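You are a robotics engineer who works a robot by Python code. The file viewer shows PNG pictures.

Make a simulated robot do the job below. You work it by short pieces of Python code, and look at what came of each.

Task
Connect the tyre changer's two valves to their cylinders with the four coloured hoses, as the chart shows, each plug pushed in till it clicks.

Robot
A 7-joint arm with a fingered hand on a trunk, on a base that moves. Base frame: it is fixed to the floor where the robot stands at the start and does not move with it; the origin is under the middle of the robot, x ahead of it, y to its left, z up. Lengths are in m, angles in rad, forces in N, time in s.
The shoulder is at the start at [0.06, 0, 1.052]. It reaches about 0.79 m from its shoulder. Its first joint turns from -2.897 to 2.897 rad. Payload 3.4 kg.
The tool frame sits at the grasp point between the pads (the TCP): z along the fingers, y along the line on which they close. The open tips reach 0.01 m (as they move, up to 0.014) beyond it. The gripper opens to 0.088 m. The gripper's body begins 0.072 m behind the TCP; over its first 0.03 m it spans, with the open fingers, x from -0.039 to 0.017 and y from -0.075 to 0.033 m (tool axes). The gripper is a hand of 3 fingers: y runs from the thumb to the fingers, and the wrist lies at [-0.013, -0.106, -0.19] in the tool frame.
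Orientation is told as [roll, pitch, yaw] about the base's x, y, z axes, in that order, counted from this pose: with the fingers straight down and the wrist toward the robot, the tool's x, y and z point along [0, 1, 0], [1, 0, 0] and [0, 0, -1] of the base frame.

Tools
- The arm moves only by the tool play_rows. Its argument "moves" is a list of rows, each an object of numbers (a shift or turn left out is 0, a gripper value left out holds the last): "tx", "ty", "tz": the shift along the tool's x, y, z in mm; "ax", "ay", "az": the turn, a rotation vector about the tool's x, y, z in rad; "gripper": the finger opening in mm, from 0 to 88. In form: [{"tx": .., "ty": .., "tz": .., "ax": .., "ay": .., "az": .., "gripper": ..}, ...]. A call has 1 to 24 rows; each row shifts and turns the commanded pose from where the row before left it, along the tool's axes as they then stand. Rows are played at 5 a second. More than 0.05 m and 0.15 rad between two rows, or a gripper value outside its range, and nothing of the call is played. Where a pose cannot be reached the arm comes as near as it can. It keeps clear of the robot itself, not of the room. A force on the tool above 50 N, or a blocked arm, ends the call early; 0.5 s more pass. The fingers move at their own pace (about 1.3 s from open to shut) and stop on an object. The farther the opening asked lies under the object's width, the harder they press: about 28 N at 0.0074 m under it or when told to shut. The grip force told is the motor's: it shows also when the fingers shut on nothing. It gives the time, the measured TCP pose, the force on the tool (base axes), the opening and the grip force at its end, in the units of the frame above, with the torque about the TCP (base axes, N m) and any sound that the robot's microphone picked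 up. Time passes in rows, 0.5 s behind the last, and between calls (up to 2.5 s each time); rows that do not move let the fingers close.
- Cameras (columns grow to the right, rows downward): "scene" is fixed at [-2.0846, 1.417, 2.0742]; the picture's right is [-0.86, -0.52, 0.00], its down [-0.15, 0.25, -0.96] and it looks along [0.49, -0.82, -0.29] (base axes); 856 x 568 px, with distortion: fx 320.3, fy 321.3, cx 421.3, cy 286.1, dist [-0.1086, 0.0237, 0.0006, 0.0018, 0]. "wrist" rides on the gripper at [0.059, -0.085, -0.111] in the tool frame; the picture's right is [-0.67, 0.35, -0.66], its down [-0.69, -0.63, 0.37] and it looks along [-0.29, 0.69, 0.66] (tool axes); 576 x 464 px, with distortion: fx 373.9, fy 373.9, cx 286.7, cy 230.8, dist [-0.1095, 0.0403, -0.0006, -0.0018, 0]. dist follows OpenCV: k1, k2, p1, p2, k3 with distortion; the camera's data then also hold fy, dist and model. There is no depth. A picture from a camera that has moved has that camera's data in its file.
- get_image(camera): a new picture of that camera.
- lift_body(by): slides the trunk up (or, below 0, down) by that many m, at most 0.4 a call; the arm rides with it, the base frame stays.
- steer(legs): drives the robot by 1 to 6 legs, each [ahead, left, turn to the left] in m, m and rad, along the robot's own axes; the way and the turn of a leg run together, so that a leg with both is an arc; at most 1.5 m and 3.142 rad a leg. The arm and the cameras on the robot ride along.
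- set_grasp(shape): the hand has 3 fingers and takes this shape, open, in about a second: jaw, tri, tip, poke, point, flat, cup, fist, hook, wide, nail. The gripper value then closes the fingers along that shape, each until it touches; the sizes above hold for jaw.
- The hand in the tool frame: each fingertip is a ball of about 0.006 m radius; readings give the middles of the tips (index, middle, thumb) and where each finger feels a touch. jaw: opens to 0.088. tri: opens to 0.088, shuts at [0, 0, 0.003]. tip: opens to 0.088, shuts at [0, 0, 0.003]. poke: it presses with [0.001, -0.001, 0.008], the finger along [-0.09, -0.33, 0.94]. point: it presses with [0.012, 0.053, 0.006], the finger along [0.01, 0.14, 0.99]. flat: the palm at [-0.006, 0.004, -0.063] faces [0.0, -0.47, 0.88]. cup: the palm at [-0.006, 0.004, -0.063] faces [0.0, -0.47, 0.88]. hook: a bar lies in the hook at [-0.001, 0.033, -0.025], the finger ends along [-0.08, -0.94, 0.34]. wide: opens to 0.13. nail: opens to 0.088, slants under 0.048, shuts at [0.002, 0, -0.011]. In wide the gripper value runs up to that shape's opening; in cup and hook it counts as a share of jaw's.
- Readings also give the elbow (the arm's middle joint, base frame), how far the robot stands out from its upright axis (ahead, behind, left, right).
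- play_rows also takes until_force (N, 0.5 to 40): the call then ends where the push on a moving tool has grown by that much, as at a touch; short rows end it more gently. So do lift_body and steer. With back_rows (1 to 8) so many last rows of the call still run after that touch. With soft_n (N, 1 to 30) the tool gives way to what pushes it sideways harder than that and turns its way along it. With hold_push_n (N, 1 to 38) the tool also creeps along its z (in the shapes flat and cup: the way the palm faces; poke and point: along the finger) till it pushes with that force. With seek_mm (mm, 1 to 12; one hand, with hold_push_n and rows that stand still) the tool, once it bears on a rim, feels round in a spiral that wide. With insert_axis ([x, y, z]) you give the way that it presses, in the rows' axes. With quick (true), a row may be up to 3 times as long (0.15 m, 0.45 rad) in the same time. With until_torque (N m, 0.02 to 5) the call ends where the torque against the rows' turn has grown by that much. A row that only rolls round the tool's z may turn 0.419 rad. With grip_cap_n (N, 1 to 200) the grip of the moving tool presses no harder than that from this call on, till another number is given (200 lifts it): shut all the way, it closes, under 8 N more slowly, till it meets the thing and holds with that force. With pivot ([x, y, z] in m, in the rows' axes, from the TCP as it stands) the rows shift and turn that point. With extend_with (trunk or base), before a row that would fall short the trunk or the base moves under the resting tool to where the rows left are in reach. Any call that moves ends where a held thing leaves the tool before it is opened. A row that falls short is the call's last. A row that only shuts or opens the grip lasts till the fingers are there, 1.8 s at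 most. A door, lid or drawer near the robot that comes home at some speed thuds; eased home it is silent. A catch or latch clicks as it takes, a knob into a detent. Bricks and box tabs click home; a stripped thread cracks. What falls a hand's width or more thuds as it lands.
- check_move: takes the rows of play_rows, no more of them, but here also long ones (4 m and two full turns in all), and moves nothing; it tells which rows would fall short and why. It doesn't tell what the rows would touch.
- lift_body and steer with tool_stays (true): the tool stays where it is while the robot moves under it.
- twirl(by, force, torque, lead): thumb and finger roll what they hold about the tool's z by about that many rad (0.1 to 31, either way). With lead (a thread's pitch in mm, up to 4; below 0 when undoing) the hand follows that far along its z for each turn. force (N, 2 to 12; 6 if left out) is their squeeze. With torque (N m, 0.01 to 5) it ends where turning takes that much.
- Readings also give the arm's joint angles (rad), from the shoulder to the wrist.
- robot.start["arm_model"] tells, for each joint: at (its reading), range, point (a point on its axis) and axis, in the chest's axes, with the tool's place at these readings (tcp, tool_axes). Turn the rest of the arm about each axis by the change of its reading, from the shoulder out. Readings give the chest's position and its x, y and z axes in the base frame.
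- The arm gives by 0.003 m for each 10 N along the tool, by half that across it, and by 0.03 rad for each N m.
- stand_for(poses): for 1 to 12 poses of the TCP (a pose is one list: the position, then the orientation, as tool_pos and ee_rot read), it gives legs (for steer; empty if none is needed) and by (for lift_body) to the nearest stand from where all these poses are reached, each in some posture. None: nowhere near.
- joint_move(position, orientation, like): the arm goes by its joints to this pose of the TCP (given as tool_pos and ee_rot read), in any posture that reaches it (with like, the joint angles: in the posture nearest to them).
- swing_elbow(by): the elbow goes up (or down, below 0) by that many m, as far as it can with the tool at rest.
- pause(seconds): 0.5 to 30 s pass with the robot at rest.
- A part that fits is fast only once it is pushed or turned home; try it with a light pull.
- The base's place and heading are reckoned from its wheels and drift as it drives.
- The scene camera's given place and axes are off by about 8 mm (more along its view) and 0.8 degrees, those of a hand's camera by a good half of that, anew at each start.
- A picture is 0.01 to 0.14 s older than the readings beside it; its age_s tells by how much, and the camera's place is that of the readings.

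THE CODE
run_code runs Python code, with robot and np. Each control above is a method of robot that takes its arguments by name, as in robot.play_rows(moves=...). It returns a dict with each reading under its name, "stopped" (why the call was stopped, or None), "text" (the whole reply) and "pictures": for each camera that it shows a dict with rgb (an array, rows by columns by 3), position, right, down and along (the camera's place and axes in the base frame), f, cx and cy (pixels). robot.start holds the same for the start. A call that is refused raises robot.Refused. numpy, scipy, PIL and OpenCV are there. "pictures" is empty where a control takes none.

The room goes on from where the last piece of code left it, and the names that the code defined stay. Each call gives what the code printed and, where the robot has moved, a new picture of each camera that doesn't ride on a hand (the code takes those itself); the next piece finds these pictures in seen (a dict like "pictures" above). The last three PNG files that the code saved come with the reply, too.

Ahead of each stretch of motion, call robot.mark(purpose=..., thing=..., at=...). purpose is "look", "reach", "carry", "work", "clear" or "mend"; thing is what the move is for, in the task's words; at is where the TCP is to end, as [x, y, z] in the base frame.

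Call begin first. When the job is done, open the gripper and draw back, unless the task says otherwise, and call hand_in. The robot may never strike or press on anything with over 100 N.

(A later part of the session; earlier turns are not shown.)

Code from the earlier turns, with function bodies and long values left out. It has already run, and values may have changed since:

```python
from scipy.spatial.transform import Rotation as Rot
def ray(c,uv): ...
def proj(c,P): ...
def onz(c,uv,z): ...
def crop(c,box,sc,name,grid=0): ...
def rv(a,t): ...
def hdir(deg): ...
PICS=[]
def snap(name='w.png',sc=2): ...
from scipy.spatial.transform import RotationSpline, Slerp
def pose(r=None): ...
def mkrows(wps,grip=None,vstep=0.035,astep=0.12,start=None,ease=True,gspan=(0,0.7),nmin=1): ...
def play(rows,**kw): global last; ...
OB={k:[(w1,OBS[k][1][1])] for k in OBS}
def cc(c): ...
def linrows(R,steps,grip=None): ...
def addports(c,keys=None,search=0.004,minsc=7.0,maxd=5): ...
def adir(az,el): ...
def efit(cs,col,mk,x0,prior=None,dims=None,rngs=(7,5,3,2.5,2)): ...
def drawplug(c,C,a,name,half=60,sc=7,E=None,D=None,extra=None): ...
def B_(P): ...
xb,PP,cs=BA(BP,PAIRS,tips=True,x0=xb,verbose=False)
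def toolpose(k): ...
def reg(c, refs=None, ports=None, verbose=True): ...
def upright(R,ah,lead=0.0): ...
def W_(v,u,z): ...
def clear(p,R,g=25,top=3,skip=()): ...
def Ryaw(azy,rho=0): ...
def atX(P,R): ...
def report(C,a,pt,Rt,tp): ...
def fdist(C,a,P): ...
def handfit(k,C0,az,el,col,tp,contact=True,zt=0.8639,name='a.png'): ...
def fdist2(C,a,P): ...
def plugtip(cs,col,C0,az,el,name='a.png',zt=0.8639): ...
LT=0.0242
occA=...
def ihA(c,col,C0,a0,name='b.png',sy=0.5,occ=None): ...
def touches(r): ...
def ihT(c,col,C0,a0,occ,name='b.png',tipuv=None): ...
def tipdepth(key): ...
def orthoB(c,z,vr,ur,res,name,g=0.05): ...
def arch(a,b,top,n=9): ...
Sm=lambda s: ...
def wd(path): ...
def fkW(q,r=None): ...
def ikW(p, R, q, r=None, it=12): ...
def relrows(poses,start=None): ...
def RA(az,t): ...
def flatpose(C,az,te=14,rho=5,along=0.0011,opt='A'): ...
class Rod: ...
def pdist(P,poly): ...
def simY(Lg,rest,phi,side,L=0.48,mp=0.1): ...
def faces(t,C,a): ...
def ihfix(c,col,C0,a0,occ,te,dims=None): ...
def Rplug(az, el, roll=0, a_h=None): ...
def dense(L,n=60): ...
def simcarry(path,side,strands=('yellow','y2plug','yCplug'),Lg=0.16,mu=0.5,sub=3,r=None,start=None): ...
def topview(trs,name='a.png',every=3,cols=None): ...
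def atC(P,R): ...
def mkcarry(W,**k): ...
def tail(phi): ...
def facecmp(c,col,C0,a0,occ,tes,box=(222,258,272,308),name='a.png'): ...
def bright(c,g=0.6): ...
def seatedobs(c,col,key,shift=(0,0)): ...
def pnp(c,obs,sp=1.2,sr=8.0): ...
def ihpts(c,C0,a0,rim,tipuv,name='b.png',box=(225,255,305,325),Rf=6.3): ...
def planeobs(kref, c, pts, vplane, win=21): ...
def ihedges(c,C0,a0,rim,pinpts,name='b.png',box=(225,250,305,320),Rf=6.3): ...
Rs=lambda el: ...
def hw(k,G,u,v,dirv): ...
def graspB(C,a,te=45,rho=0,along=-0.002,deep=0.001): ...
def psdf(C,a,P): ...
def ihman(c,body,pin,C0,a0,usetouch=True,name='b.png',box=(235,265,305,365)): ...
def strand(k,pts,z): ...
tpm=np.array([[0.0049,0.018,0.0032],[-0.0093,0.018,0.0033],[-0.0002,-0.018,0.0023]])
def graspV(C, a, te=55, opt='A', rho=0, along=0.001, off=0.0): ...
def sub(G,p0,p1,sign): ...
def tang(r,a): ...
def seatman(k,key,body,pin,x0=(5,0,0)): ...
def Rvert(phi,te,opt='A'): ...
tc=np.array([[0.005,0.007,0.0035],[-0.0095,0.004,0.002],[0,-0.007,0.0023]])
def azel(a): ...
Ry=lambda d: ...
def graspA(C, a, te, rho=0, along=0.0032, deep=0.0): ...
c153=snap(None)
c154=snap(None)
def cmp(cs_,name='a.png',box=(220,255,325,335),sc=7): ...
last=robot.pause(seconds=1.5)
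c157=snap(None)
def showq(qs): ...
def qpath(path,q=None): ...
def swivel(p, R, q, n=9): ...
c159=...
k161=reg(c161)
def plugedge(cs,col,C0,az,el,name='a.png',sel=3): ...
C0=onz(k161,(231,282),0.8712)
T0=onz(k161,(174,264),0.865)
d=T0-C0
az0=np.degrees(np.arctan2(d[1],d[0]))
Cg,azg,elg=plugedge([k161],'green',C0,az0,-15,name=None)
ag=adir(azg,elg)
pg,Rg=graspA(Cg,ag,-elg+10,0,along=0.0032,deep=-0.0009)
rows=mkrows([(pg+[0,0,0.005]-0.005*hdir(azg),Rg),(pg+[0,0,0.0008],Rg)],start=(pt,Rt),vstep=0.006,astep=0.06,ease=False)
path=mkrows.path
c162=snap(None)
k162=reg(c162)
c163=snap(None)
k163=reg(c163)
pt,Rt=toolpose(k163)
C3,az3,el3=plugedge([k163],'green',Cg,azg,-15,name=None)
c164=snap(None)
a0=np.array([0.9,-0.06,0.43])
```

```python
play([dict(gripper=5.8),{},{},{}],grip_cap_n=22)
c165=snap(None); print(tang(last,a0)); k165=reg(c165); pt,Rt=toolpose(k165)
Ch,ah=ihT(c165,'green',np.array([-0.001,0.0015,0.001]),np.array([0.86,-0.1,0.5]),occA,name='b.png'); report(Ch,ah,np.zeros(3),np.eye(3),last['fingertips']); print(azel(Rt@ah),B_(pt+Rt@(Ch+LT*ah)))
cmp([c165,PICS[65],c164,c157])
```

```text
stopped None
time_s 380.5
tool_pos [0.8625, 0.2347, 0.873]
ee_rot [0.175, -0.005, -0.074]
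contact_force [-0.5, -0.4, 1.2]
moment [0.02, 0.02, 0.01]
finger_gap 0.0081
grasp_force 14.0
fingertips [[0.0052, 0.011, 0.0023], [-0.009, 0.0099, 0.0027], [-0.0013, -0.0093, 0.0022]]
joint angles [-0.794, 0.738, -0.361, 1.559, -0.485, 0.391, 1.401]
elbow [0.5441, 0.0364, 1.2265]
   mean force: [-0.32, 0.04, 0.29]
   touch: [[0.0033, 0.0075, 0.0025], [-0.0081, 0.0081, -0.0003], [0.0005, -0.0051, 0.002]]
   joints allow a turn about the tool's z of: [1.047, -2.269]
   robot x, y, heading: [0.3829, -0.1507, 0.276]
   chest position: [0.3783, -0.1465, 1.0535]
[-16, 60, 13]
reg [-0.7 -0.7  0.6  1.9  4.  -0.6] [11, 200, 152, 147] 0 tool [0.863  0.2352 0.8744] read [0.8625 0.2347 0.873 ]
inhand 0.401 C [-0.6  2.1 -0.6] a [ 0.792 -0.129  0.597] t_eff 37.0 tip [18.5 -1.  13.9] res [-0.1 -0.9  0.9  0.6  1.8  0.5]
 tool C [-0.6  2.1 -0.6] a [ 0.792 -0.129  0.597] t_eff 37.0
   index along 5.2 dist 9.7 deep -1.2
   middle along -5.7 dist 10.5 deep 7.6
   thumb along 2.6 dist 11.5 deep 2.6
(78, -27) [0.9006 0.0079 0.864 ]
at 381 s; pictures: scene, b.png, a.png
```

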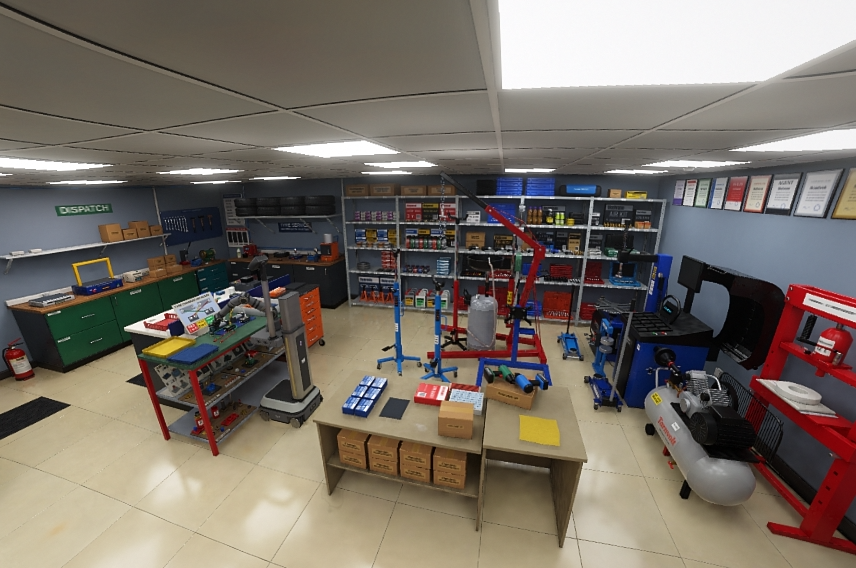

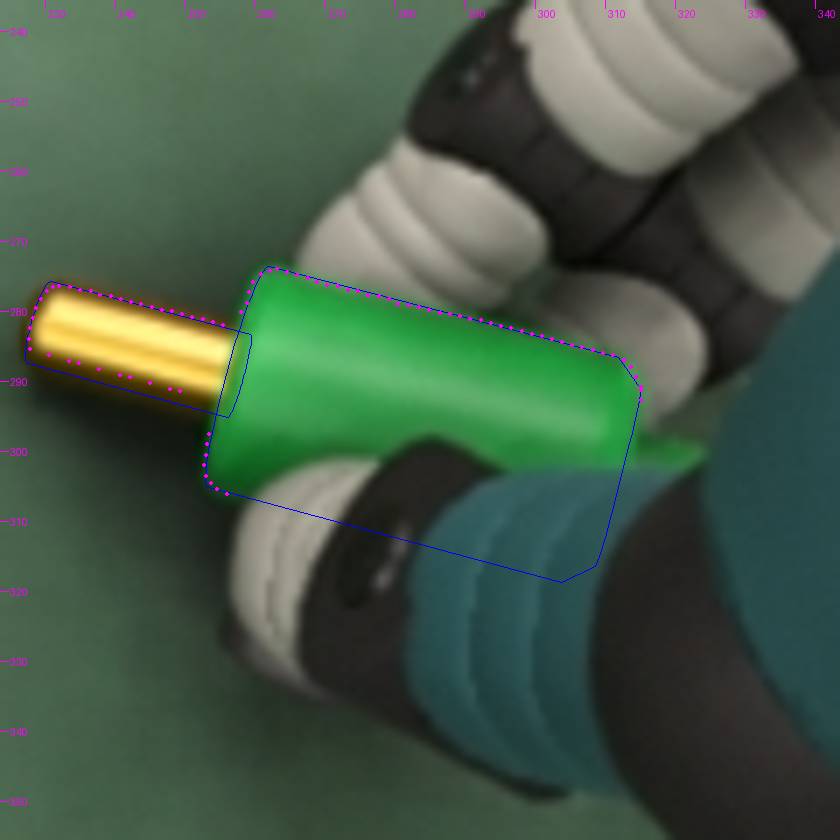

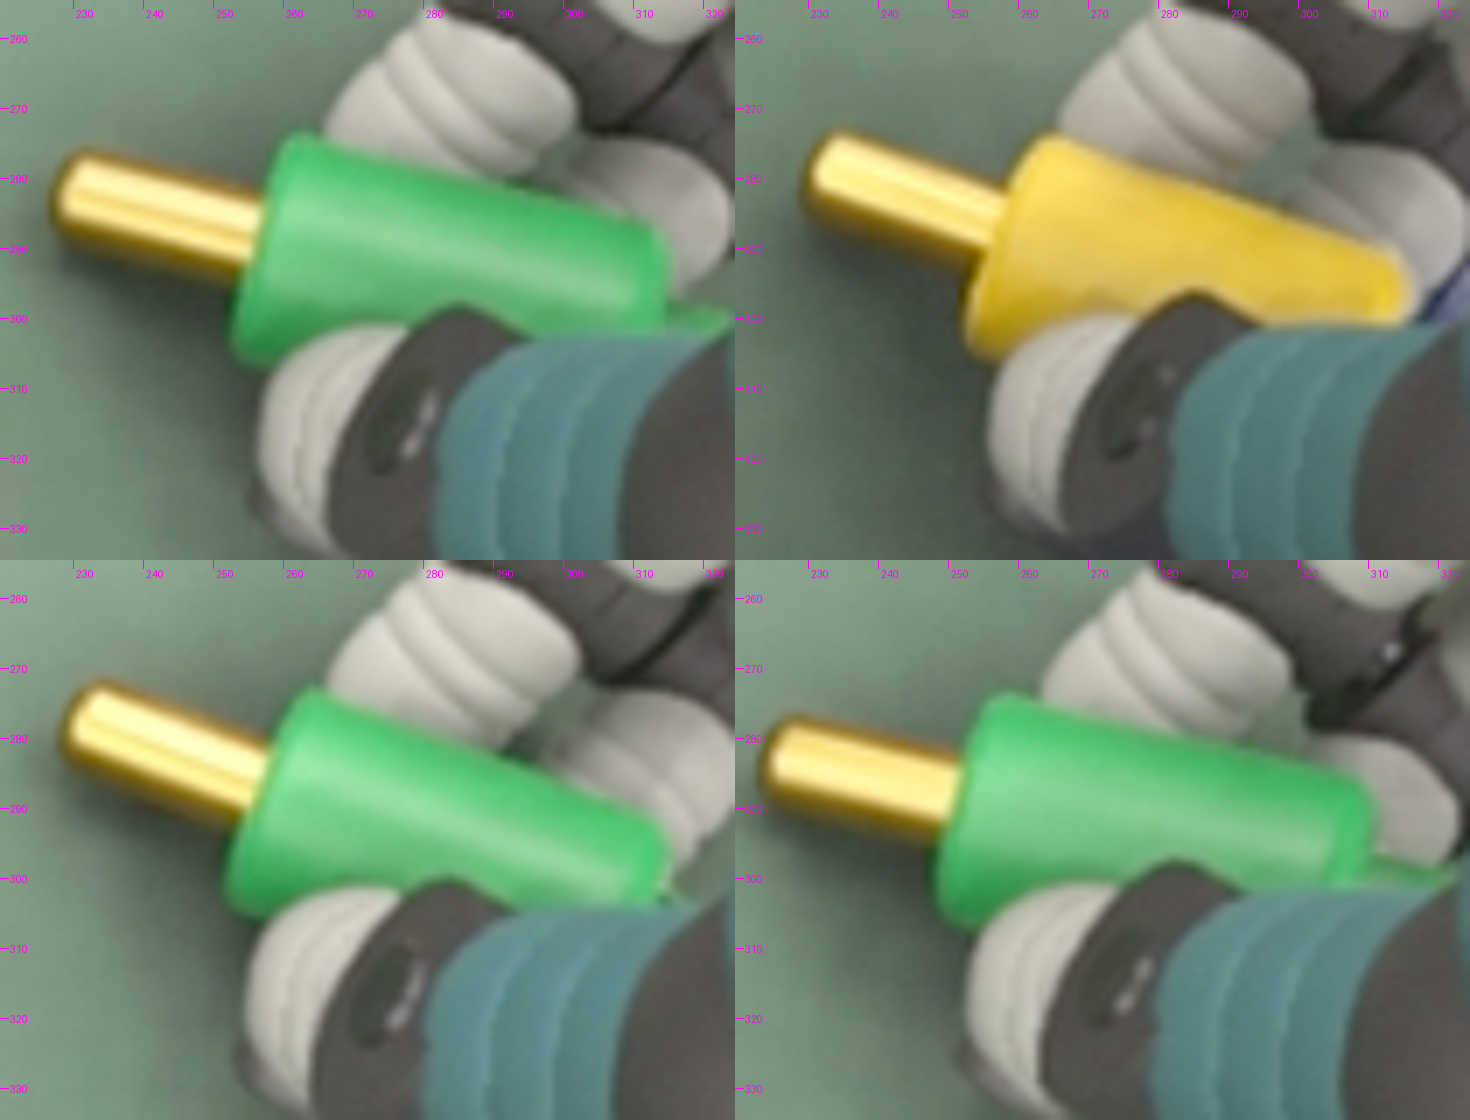

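```python
print(azel(Rt@ah),min((round(np.degrees(Rot.from_matrix(Rplug(*azel(Rt@ah),r)@Rt.T).magnitude()),1),r) for r in range(-30,30)))
W=[(0.895,-0.011,0.905,81,-18,0),(0.91,-0.010,0.95,95,-20,5),(0.934,-0.045,0.976,103,-52,12),(0.953,-0.094,0.972,104,-78,15),(0.9598,-0.1095,0.9266+LT+0.009,104,-90,15)]
rows,path=mkcarry(W,vstep=0.024,astep=0.115); print(len(rows),min(clear(p,R,8,1,('table',)) for p,R in path))
robot.mark(purpose='carry',thing='green hose plug to port A',at=[float(x) for x in path[-1][0]])
play(rows)
c166=snap(None); print(tang(last,ah)); cmp([c166,c165,c159,PICS[66]])
addports(c166,['A']); k166=reg(c166); pt,Rt=toolpose(k166)
C1,a1=ihT(c166,'green',Ch,ah,occA,name='b.png'); report(C1,a1,np.zeros(3),np.eye(3),last['fingertips']); print(azel(Rt@a1),'tip-port',((B_(pt+Rt@(C1+LT*a1))-B_(PP['A']))*1e3).round(1))
crop(bright(c166),(185,235,325,325),8,'w.png',10)
```

```text
(78, -27) (np.float64(0.2), -2)
17 [(np.float64(17.5), 'chart', 'index')]
stopped None
time_s 384.5
tool_pos [0.951, 0.1607, 0.9566]
ee_rot [-0.923, -0.128, 0.166]
contact_force [-0.6, -0.8, 0.1]
moment [0.02, -0.06, 0.02]
finger_gap 0.0101
grasp_force 16.7
fingertips [[0.0042, 0.0127, 0.0029], [-0.0087, 0.0094, 0.0014], [0.0012, -0.0087, 0.0019]]
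joint angles [-0.691, 1.14, -0.326, 0.785, -0.92, 1.232, 0.738]
elbow [0.5862, 0.0698, 1.1339]
   touch: [[0.0035, 0.0087, 0.0027], [-0.0056, 0.0069, -0.0009], [0.0013, -0.0054, 0.0021]]
   joints allow a turn about the tool's z of: [0.349, -1.047]
   robot x, y, heading: [0.3829, -0.1507, 0.276]
   chest position: [0.3787, -0.1462, 1.0535]
[-4, 56, -2]
A [214.8 278.9] [ 2.9 -6.7] 9.05 8.3 False
reg [-2.1 -1.7 -0.3 -1.8  0.6  0.6] [268, 201, 64, 57] 0 tool [0.9504 0.1601 0.9564] read [0.951  0.1607 0.9566]
inhand 0.377 C [ 0.5  2.1 -0.5] a [ 0.747 -0.02   0.665] t_eff 41.7 tip [18.6  1.6 15.5] res [ 1.3  0.2  0.9 -0.8  0.9  1.4]
 tool C [ 0.5  2.1 -0.5] a [ 0.747 -0.02   0.665] t_eff 41.7
   index along 4.8 dist 10.7 deep 0.1
   middle along -5.7 dist 10.5 deep 7.6
   thumb along 2.3 dist 10.8 deep 1.4
(-43, -82) tip-port [ 2.8 -0.1  6. ]
at 385 s; pictures: scene, a.png, b.png, w.png
```

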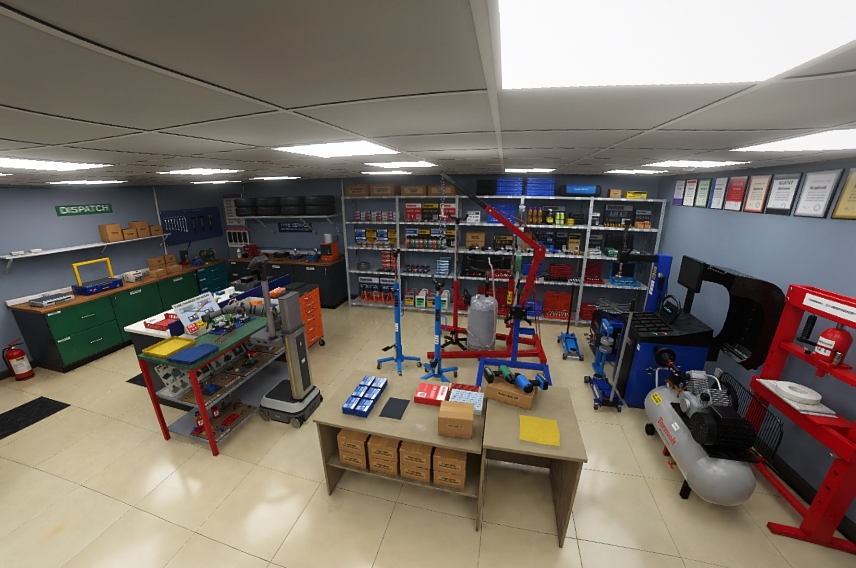

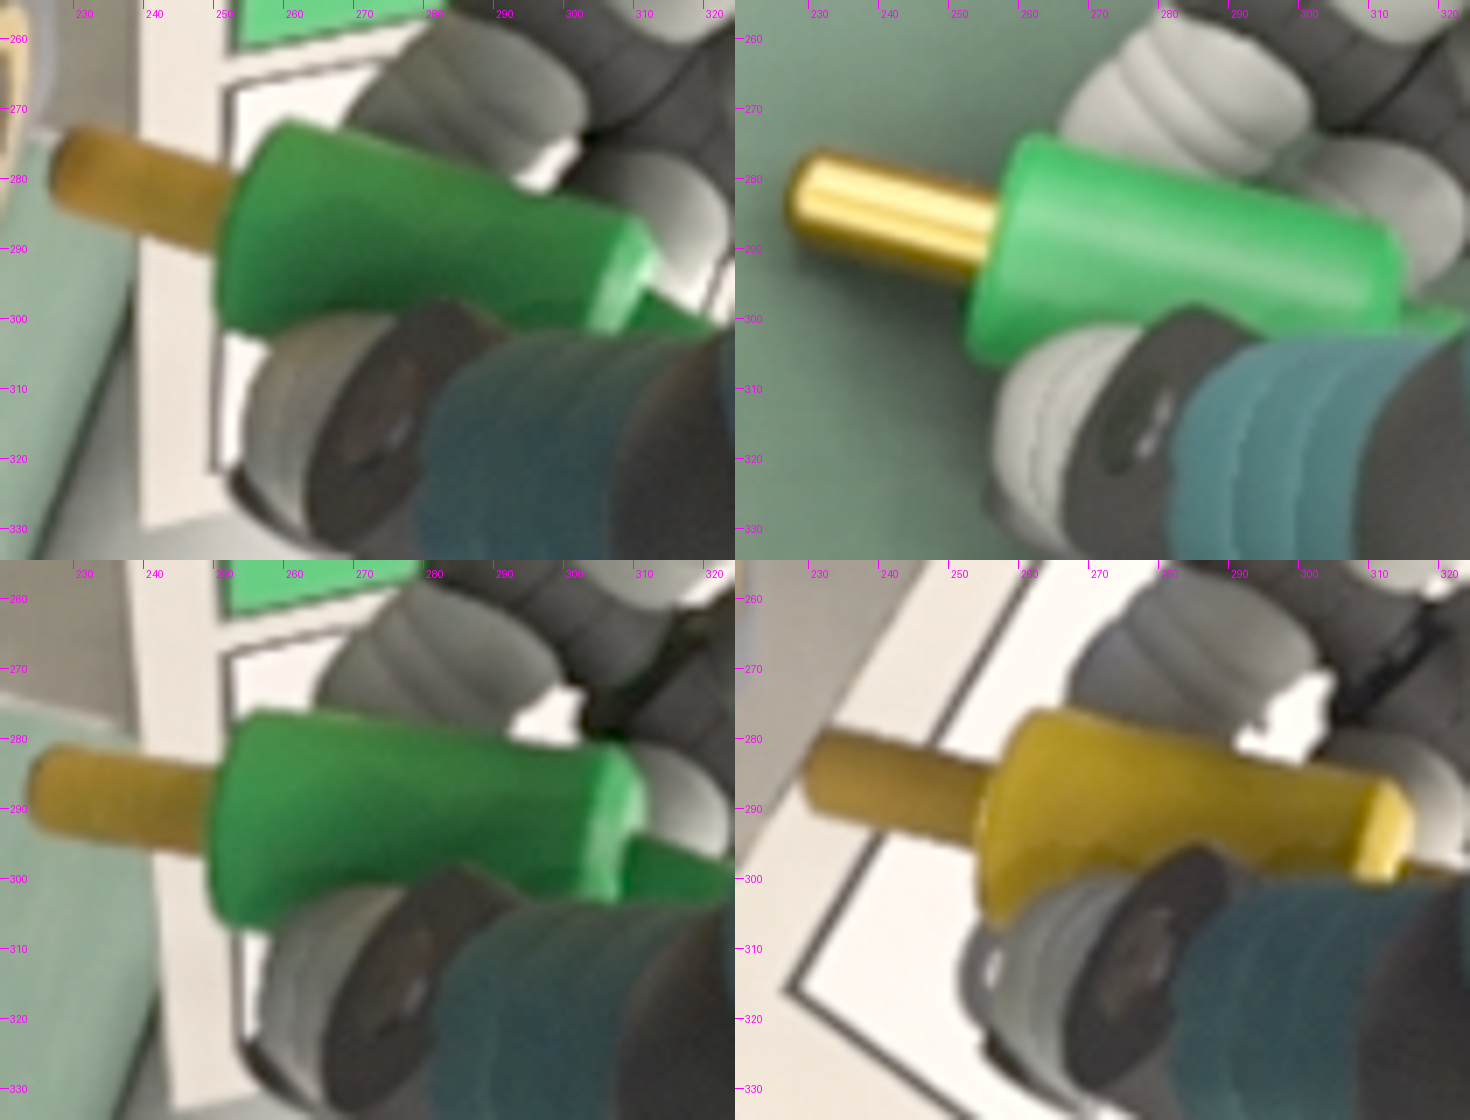

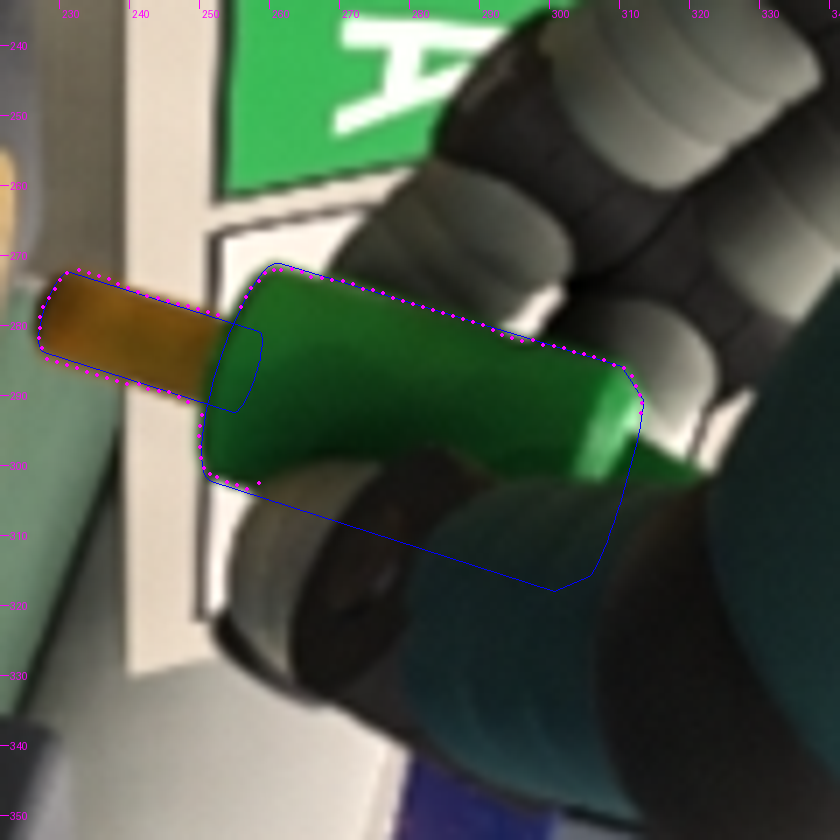

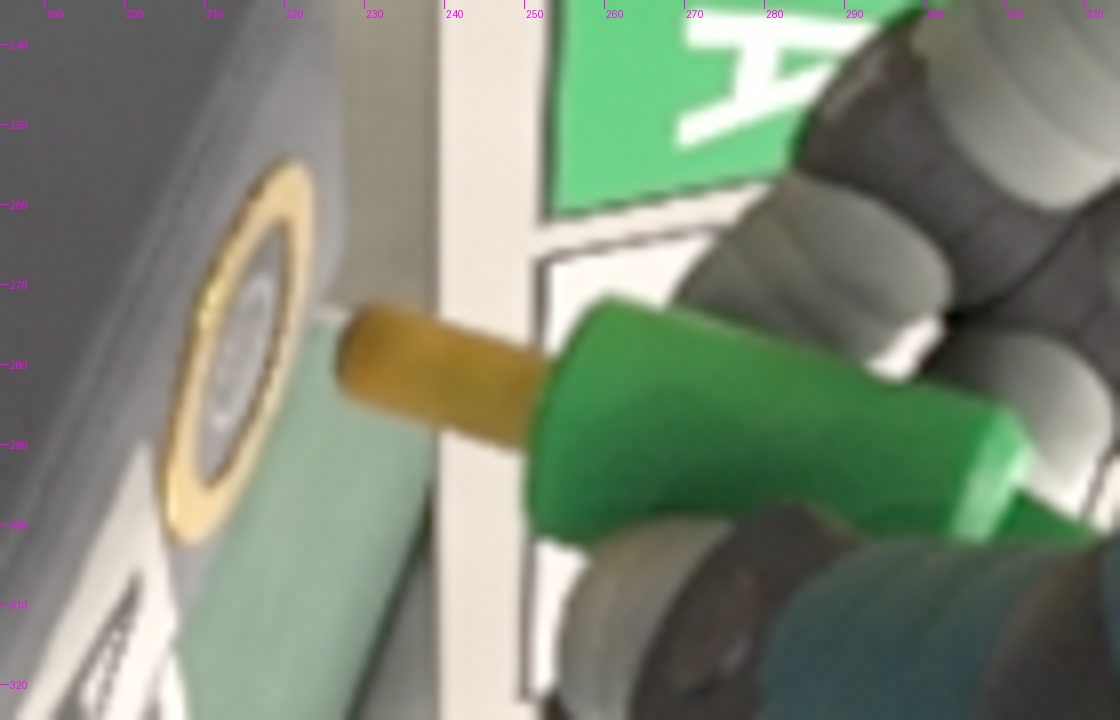

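```python
addports(c166,['A'],maxd=9); k166=reg(c166); pt,Rt=toolpose(k166); Ch,ah=C1,a1
uvA=OB['A'][-1][1]; print(proj(k166,PP['A']),uvA,azel(Rt@ah),((B_(pt+Rt@(Ch+LT*ah))-B_(PP['A']))*1e3).round(1))
def porttarget(k,key,uv):
    v=ray(k,uv); d=PP[key]-k['position']; return k['position']+v*(d@v)
PA=porttarget(k166,'A',uvA); print((B_(PA)-B_(PP['A']))*1e3)
Ru=upright(Rt,ah)
wp=[atC(PA+[0,0,LT+0.004],Ru),atC(PA+[0,0,LT+0.003],Ru)]
rows=mkrows(wp,start=(pt,Rt),vstep=0.004,astep=0.06,ease=False)+linrows(Ru,[(0,0,-0.002)]*6)
robot.mark(purpose='work',thing='green hose plug into port A',at=[float(x) for x in atC(PA+[0,0,LT-0.009],Ru)[0]])
play(rows,until_force=5)
c167=snap(None); print('depth',tipdepth('A'),tang(last,ah))
crop(bright(c167),(195,245,335,345),9,'a.png',10)
```

```text
A [214.8 278.9] [ 2.9 -6.7] 9.05 8.3 True
reg [-2.1 -1.7 -0.3 -1.8  0.5  0.7] [268, 201, 64, 57] 1 tool [0.9504 0.1601 0.9564] read [0.951  0.1607 0.9566]
[214.05845996 279.65011456] [214.80006508 278.86584412] (-43, -82) [ 2.7 -0.1  6. ]
[0.4 0.1 0.2]
stopped stopped in row 9: the force on the tool changed by as much as was asked; the commanded pose now lies on the row's line, as far along as the tool got
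time_s 387.1
tool_pos [0.9519, 0.1565, 0.9471]
ee_rot [-0.842, -0.019, 0.16]
contact_force [0.0, -1.1, -0.8]
moment [-0.02, -0.01, -0.01]
finger_gap 0.0088
grasp_force 14.8
fingertips [[0.0059, 0.0106, 0.0031], [-0.0088, 0.0075, 0.0022], [0.0007, -0.0079, 0.002]]
joint angles [-0.625, 1.136, -0.258, 0.733, -0.834, 1.232, 0.634]
elbow [0.5975, 0.0597, 1.1337]
   touch: [[0.0064, 0.0086, 0.003], [-0.0062, 0.0063, -0.002], [0.0027, -0.0045, 0.0014]]
   joints allow a turn about the tool's z of: [0.349, -0.873]
   robot x, y, heading: [0.3829, -0.1507, 0.276]
   chest position: [0.3787, -0.1464, 1.0534]
   stopped in row 9: the force on the tool changed by as much as was asked; the commanded pose now lies on the row's line, as far along as the tool got
depth 3.7 [12, 76, 28]
at 387 s; pictures: scene, a.png
```

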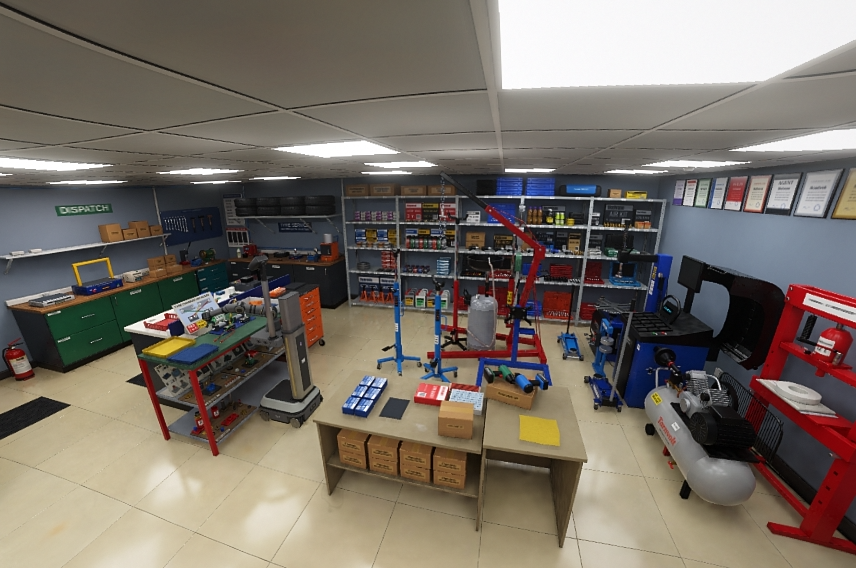

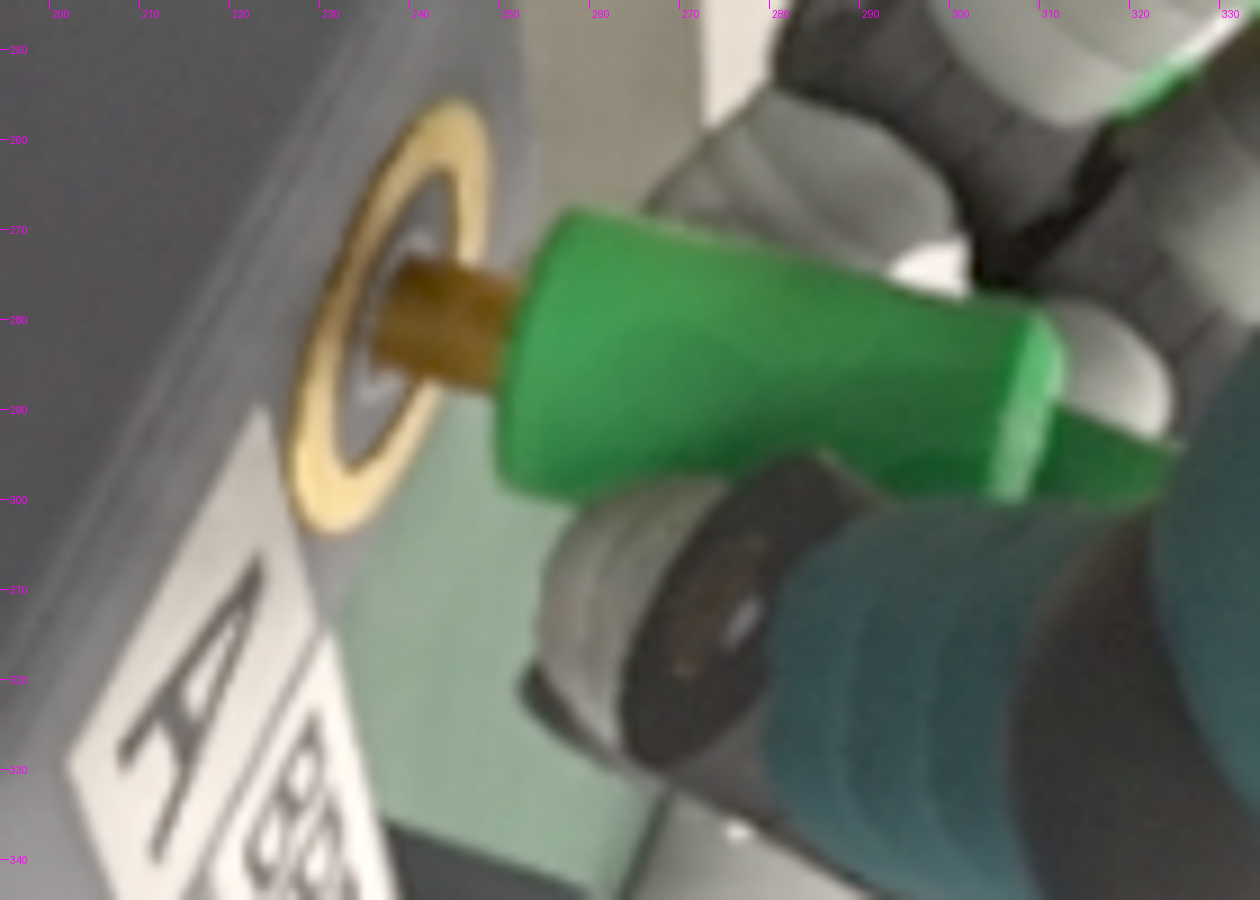

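```python
p,R=pose(); hb=-R[:,2]*[1,1,0]; hb/=np.linalg.norm(hb)
play(linrows(R,[0.0005*hb+[0,0,-0.002]]*2+[(0,0,-0.0015)]*5),until_force=17)
c168=snap(None); print('depth',tipdepth('A'),tang(last,ah))
crop(bright(c168),(205,245,345,345),9,'a.png',10)
```

```text
stopped None
time_s 389.1
tool_pos [0.9523, 0.1579, 0.938]
ee_rot [-0.845, -0.023, 0.162]
contact_force [1.4, -3.6, 7.9]
moment [0.0, -0.09, 0.01]
finger_gap 0.0079
grasp_force 8.5
fingertips [[0.0051, 0.0102, 0.003], [-0.0088, 0.0075, 0.0022], [-0.0006, -0.0091, 0.0024]]
joint angles [-0.625, 1.159, -0.262, 0.723, -0.838, 1.225, 0.648]
elbow [0.5988, 0.0622, 1.1291]
   touch: [[0.0054, 0.0081, 0.0059], -, [0.001, -0.0048, 0.0008]]
   joints allow a turn about the tool's z of: [0.349, -0.873]
   robot x, y, heading: [0.3829, -0.1507, 0.276]
   chest position: [0.3792, -0.147, 1.0547]
depth 12.8 [-43, None, 28]
at 389 s; pictures: scene, a.png
```

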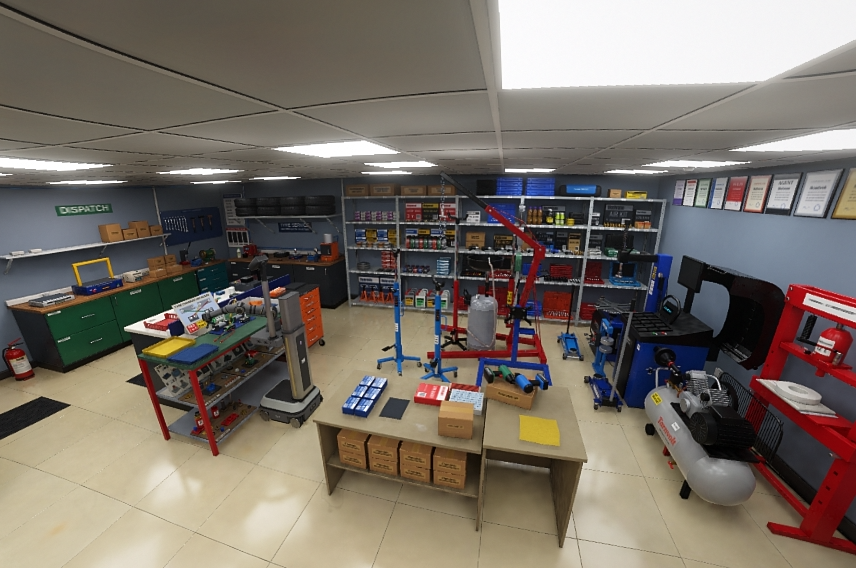

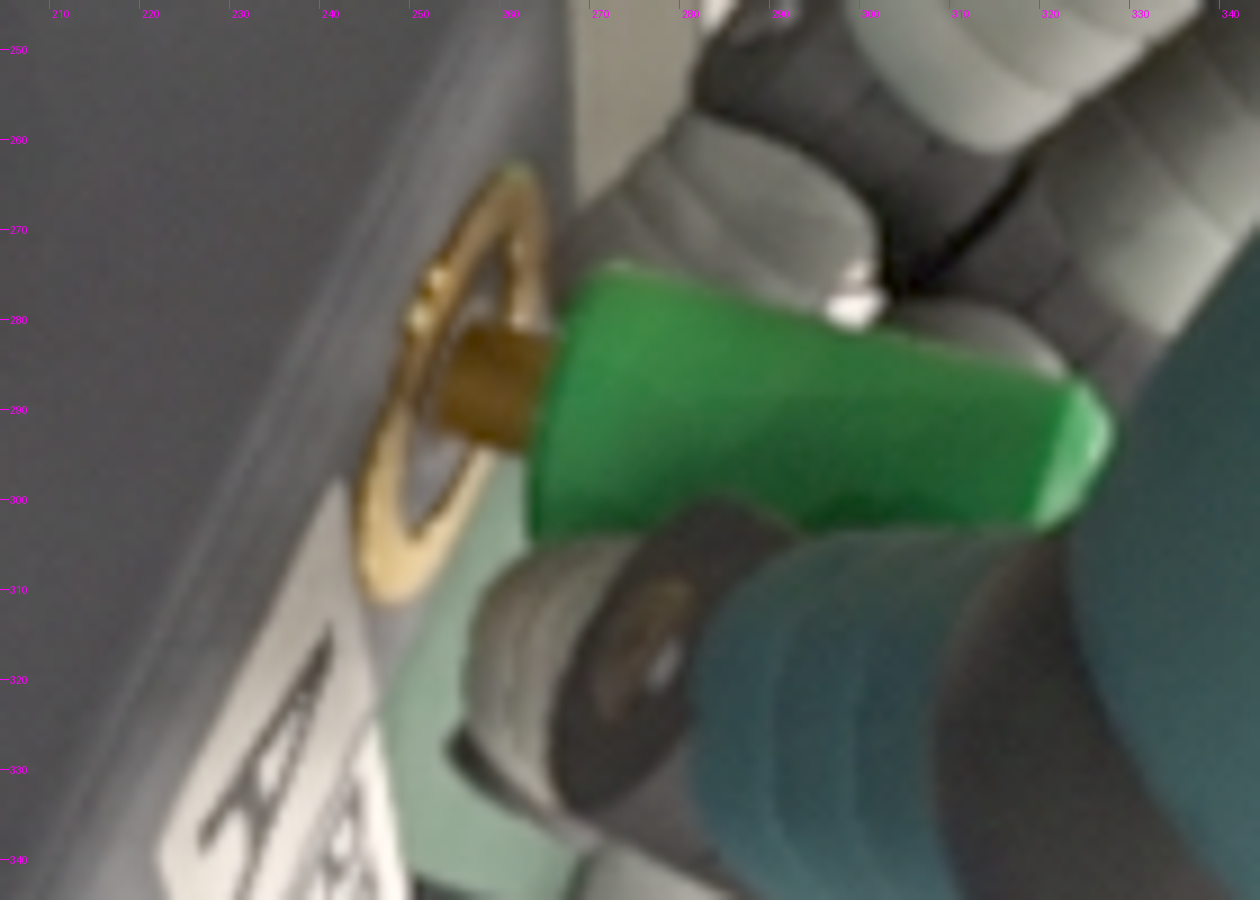

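```python
addports(c168,['A'],maxd=9); k168=reg(c168); pt,Rt=toolpose(k168); print(B_(pt),proj(k168,PP['A']))
body=np.array([(275,273.8),(290,278),(305,282.2),(320,286),(268.5,277),(264,290),(263.2,300),(326,288.5),(328.2,293)],float)
pin=np.array([(259,280.7),(264,282),(256,292.6),(261,294)],float)
Cs,as_=seatman(k168,'A',body,pin); print(B_(Cs),azel(as_))
report(Cs,as_,pt,Rt,last['fingertips'])
print('tc',tc)
r=PICS[[i for i,c in enumerate(PICS) if c.get('r') and c['r']['time_s']==294.4][0]]['r']; p,R=pose(r); print('white push: hand',azel(-R[:,2]),'y.z',R[2,1].round(2),[((B_(p+R@np.array(t))-B_(PP['B']))*1e3).round(1) for t in r['fingertips']])
r=PICS[[i for i,c in enumerate(PICS) if c.get('r') and c['r']['time_s']==292.7][0]]['r']; p,R=pose(r); print('white before',[((B_(p+R@np.array(t))-B_(PP['B']))*1e3).round(1) for t in r['fingertips']])
```

```text
A [254.9 288.3] [ 3.7 -1.7] 8.98 7.2 True
reg [-1.9  0.3 -0.6  0.1  0.3  0. ] [142, 153, 149, 57] 1 tool [0.952  0.1577 0.9387] read [0.9523 0.1579 0.938 ]
[ 0.9586 -0.1108  0.9387] [254.39558396 288.08251412]
depth, tilt v, tilt u [ 5.6  2.7 -8.6  0.7  0.6] 0.97
[ 0.9593 -0.1064  0.945 ] (-72, -81)
 tool C [-1.8  0.4 -7.5] a [0.646 0.04  0.762] t_eff 49.7
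   index along 12.8 dist 9.4 deep 1.5
   middle along 3.1 dist 13.6 deep 11.6
   thumb along 7.9 dist 11.3 deep 5.5
tc [[ 0.005   0.007   0.0035]
 [-0.0095  0.004   0.002 ]
 [ 0.     -0.007   0.0023]]
white push: hand (-166, 50) y.z 0.22 [array([-7. ,  3.5, 26.7]), array([ 5.9,  1.1, 35. ]), array([-1.3, -5.1, 28.4])]
white before [array([-6. ,  4.4, 30.9]), array([ 6.2,  1.1, 39.9]), array([-1.5, -7.2, 32.8])]
at 389 s; pictures: none, as the robot has not moved
```

```python
def pushpose(Pm,phi,te=50,roll=13):
    R=Rvert(phi,te); h=hdir(phi+16); R=min((rv(h,s*np.radians(roll))@R for s in (1,-1)),key=lambda Q:-Q[2,1])
    return Pm-R@((tc[0]+tc[2])/2),R
Pm=PP['A']+W_(-0.002,-0.002,0.0375)
pp_,Rp=pushpose(Pm,93); print([((B_(pp_+Rp@t)-B_(PP['A']))*1e3).round(1) for t in tc],clear(pp_,Rp,22,3))
rows=[dict(gripper=22)]+mkrows([(pt+[0,0,0.012],Slerp([0,1],Rot.from_matrix([Rt,Rp]))(0.3).as_matrix()),(pp_,Rp)],start=(pt,Rt),vstep=0.008,astep=0.07)
print(qpath(mkrows.path)[-1].round(2))
robot.mark(purpose='reach',thing='rear face of the green plug in port A',at=[float(x) for x in pp_])
play(rows)
c169=snap(); addports(c169,['A','B'],maxd=9); k169=reg(c169); pt,Rt=toolpose(k169)
crop(bright(c169),(175,235,315,335),9,'a.png',10)
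```

```text
[array([ 5.2, -0.1, 37.1]), array([  0.4, -10.5,  46.6]), array([-9.2, -3.9, 38. ])] [(np.float64(21.5), 'chart', 'index'), (np.float64(29.3), 'cylAB', 'thumb'), (np.float64(52.7), 'rodA', 'thumb')]
[-0.85  0.83 -0.53  1.33 -0.93  0.73  0.98]
stopped None
time_s 393.0
tool_pos [0.9488, 0.1563, 0.9653]
ee_rot [-0.692, -0.222, 0.331]
contact_force [-0.2, 0.2, -0.2]
moment [0.03, -0.01, 0.02]
finger_gap 0.0228
grasp_force 0.0
fingertips [[0.0046, 0.0168, 0.0021], [-0.0088, 0.0173, 0.0029], [0.0001, -0.0179, 0.0036]]
joint angles [-0.766, 0.801, -0.394, 1.332, -1.044, 0.777, 1.026]
elbow [0.5561, 0.0438, 1.2123]
   joints allow a turn about the tool's z of: [0.873, -1.396]
   robot x, y, heading: [0.3829, -0.1507, 0.276]
   chest position: [0.3792, -0.1467, 1.0539]
A [195.6 284.1] [ 2.9 -2.4] 9.14 8.5 True
B [240.8 416.2] [ 2.3 -1.1] 9.07 7.1 True
reg [-1.4  1.  -0.2  1.3  3.2  0.7] [187, 192, 86, 168] 2 tool [0.9498 0.1565 0.9645] read [0.9488 0.1563 0.9653]
at 393 s; pictures: scene, w.png, a.png
```

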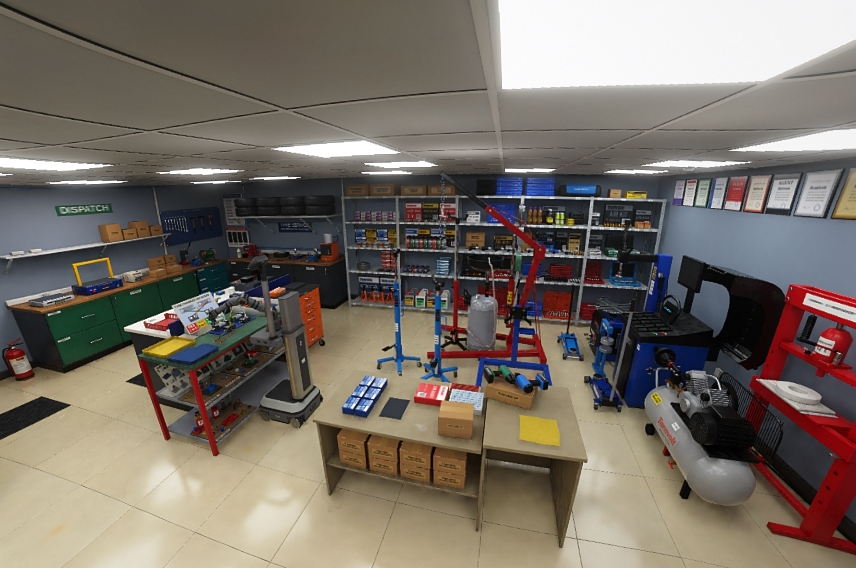

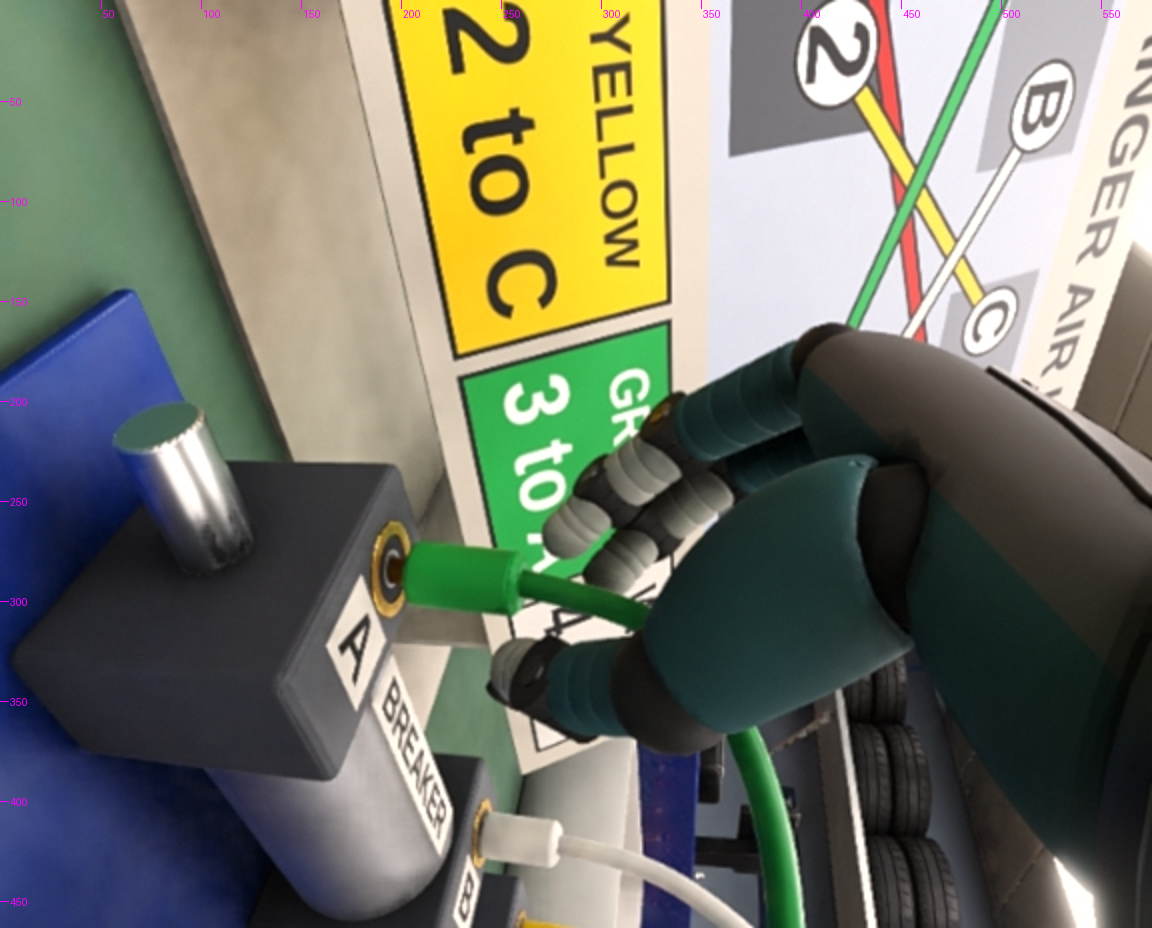

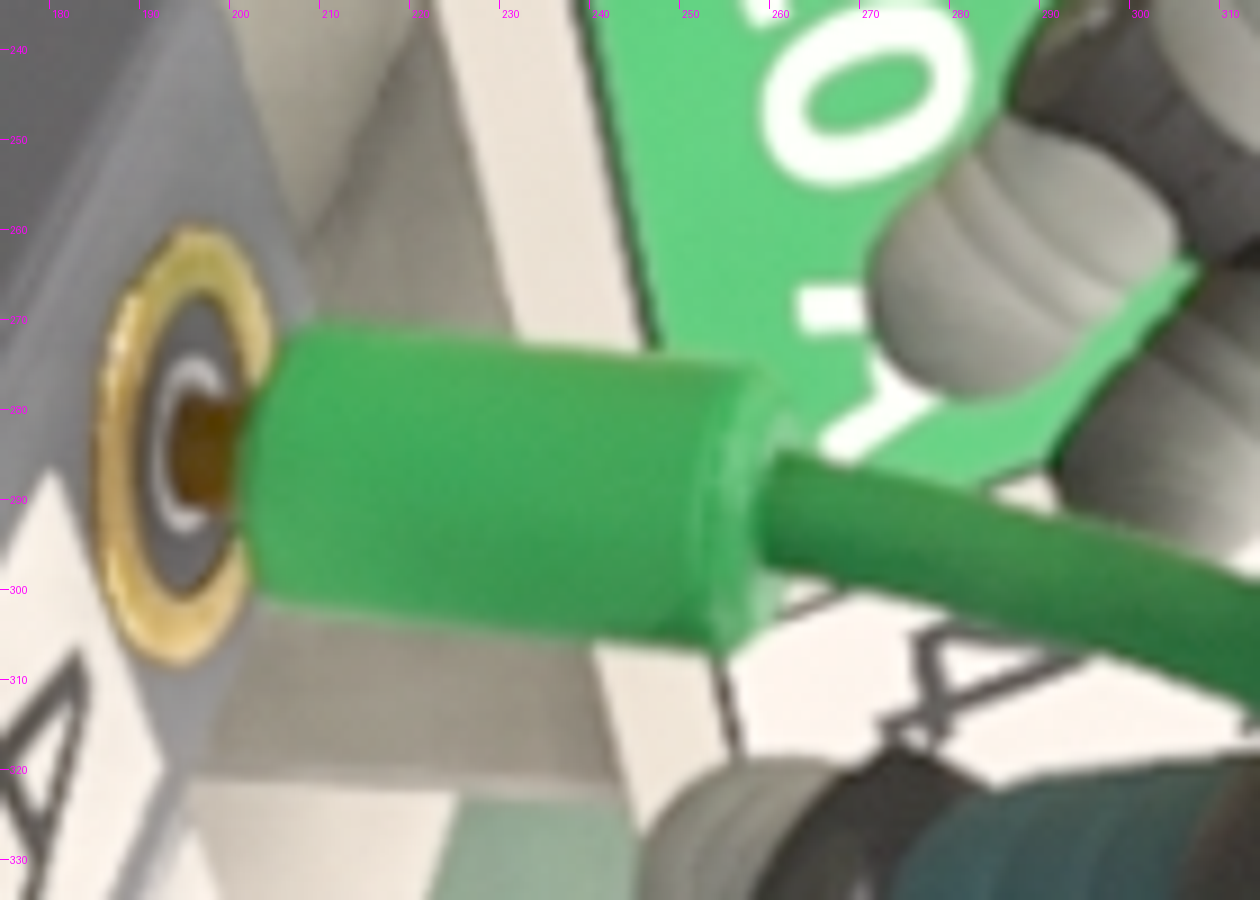

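```python
body=np.array([(209,270.3),(225,271.8),(240,273.6),(256,275.3),(204.5,274),(201,286),(202,298),(207,301.5),(222,303.4),(238,305.5),(254,307.2),(262,281),(261,301)],float)
pin=np.array([(196,278.8),(200,279),(196,290.6),(200,291)],float)
Cs,as_=seatman(k169,'A',body,pin); print(B_(Cs),azel(as_))
Pr=Cs-0.01165*as_; print('rear',((B_(Pr)-B_(PP['A']))*1e3).round(1))
# hose 7 mm above the rear face, on the picture's centre line, at the plug's distance
v=ray(k169,(276,294)); Ph=k169['position']+v*((Pr-0.007*as_-k169['position'])@v); print('hose',((B_(Ph)-B_(PP['A']))*1e3).round(1))
print('tips closed',[((B_(pt+Rt@t)-B_(PP['A']))*1e3).round(1) for t in tc])
drawplug(k169,Cs,as_,'a.png')
```

```text
depth, tilt v, tilt u [7.3 3.6 1.  0.9 0.6] 0.81
[ 0.9593 -0.1094  0.9435] (16, -86)
rear [-1.   0.1 28.5]
hose [-1.6 -0.2 35.7]
tips closed [array([ 4.7,  0.4, 33.7]), array([  0. , -10.1,  43.2]), array([-9.7, -3.4, 34.6])]
at 393 s; pictures: a.png
```

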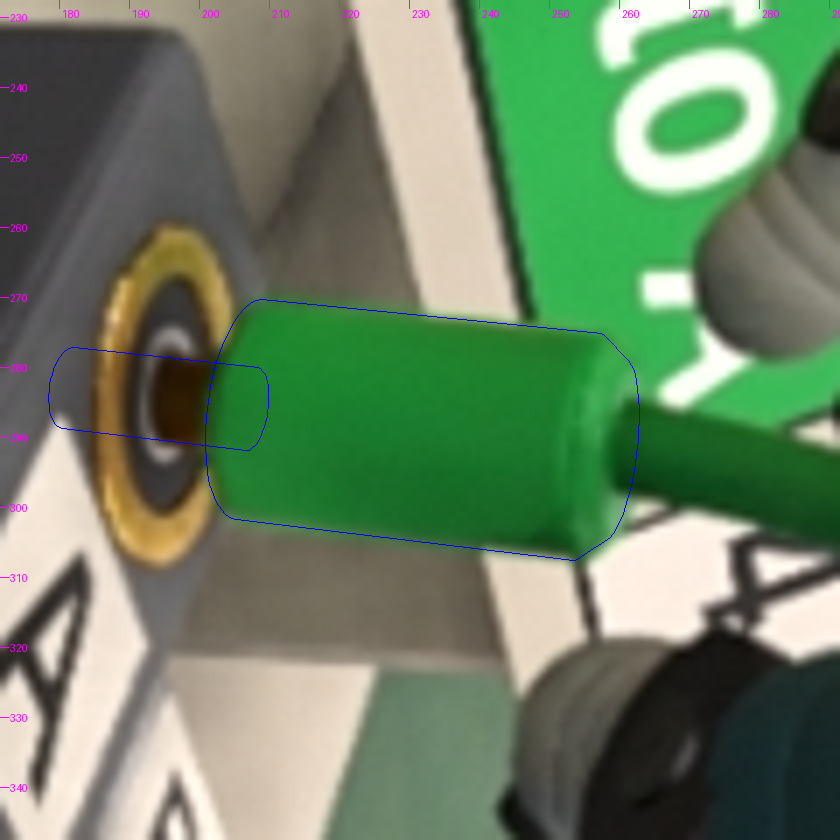

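```python
play(linrows(Rt,[W_(0.0008,0.0011,0.0012)])+[dict(gripper=0),{}],grip_cap_n=6)
c170=snap(None); addports(c170,['A'],maxd=9); k170=reg(c170); pt,Rt=toolpose(k170)
print([((B_(pt+Rt@np.array(t))-B_(PP['A']))*1e3).round(1) for t in last['fingertips']],[None if t is None else ((B_(pt+Rt@np.array(t))-B_(PP['A']))*1e3).round(1) for t in touches(last)])
crop(bright(c170),(175,235,335,345),8,'a.png',10)
```

```text
stopped None
time_s 395.0
tool_pos [0.951, 0.1581, 0.9652]
ee_rot [-0.692, -0.222, 0.329]
contact_force [0.2, 0.5, 2.6]
moment [0.03, 0.01, -0.01]
finger_gap 0.0
grasp_force 4.7
fingertips [[0.0049, 0.0062, 0.005], [-0.0103, 0.0015, 0.0026], [-0.0005, -0.007, 0.0032]]
joint angles [-0.763, 0.806, -0.391, 1.316, -1.037, 0.784, 1.019]
elbow [0.5557, 0.0414, 1.2098]
   mean force: [-0.27, 0.63, 2.55]
   touch: [[0.0071, 0.0036, 0.0078], -, [0.0048, -0.0069, 0.0086]]
   joints allow a turn about the tool's z of: [0.873, -1.396]
   robot x, y, heading: [0.3829, -0.1507, 0.276]
   chest position: [0.379, -0.1467, 1.0539]
A [193.7 288.6] [ 3.2 -5.8] 9.21 8.7 False
reg [-0.4 -0.4 -1.6 -0.1  2.1 -0.3] [402, 169, 178, 84] 0 tool [0.9508 0.159  0.965 ] read [0.951  0.1581 0.9652]
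[array([ 5.8,  1.4, 32.9]), array([-0.8, -9.1, 43.2]), array([-7.9, -2.3, 34.7])] [array([ 4.1,  1.2, 28.9]), None, array([-6.2, -1.6, 27.4])]
at 395 s; pictures: scene, a.png
```

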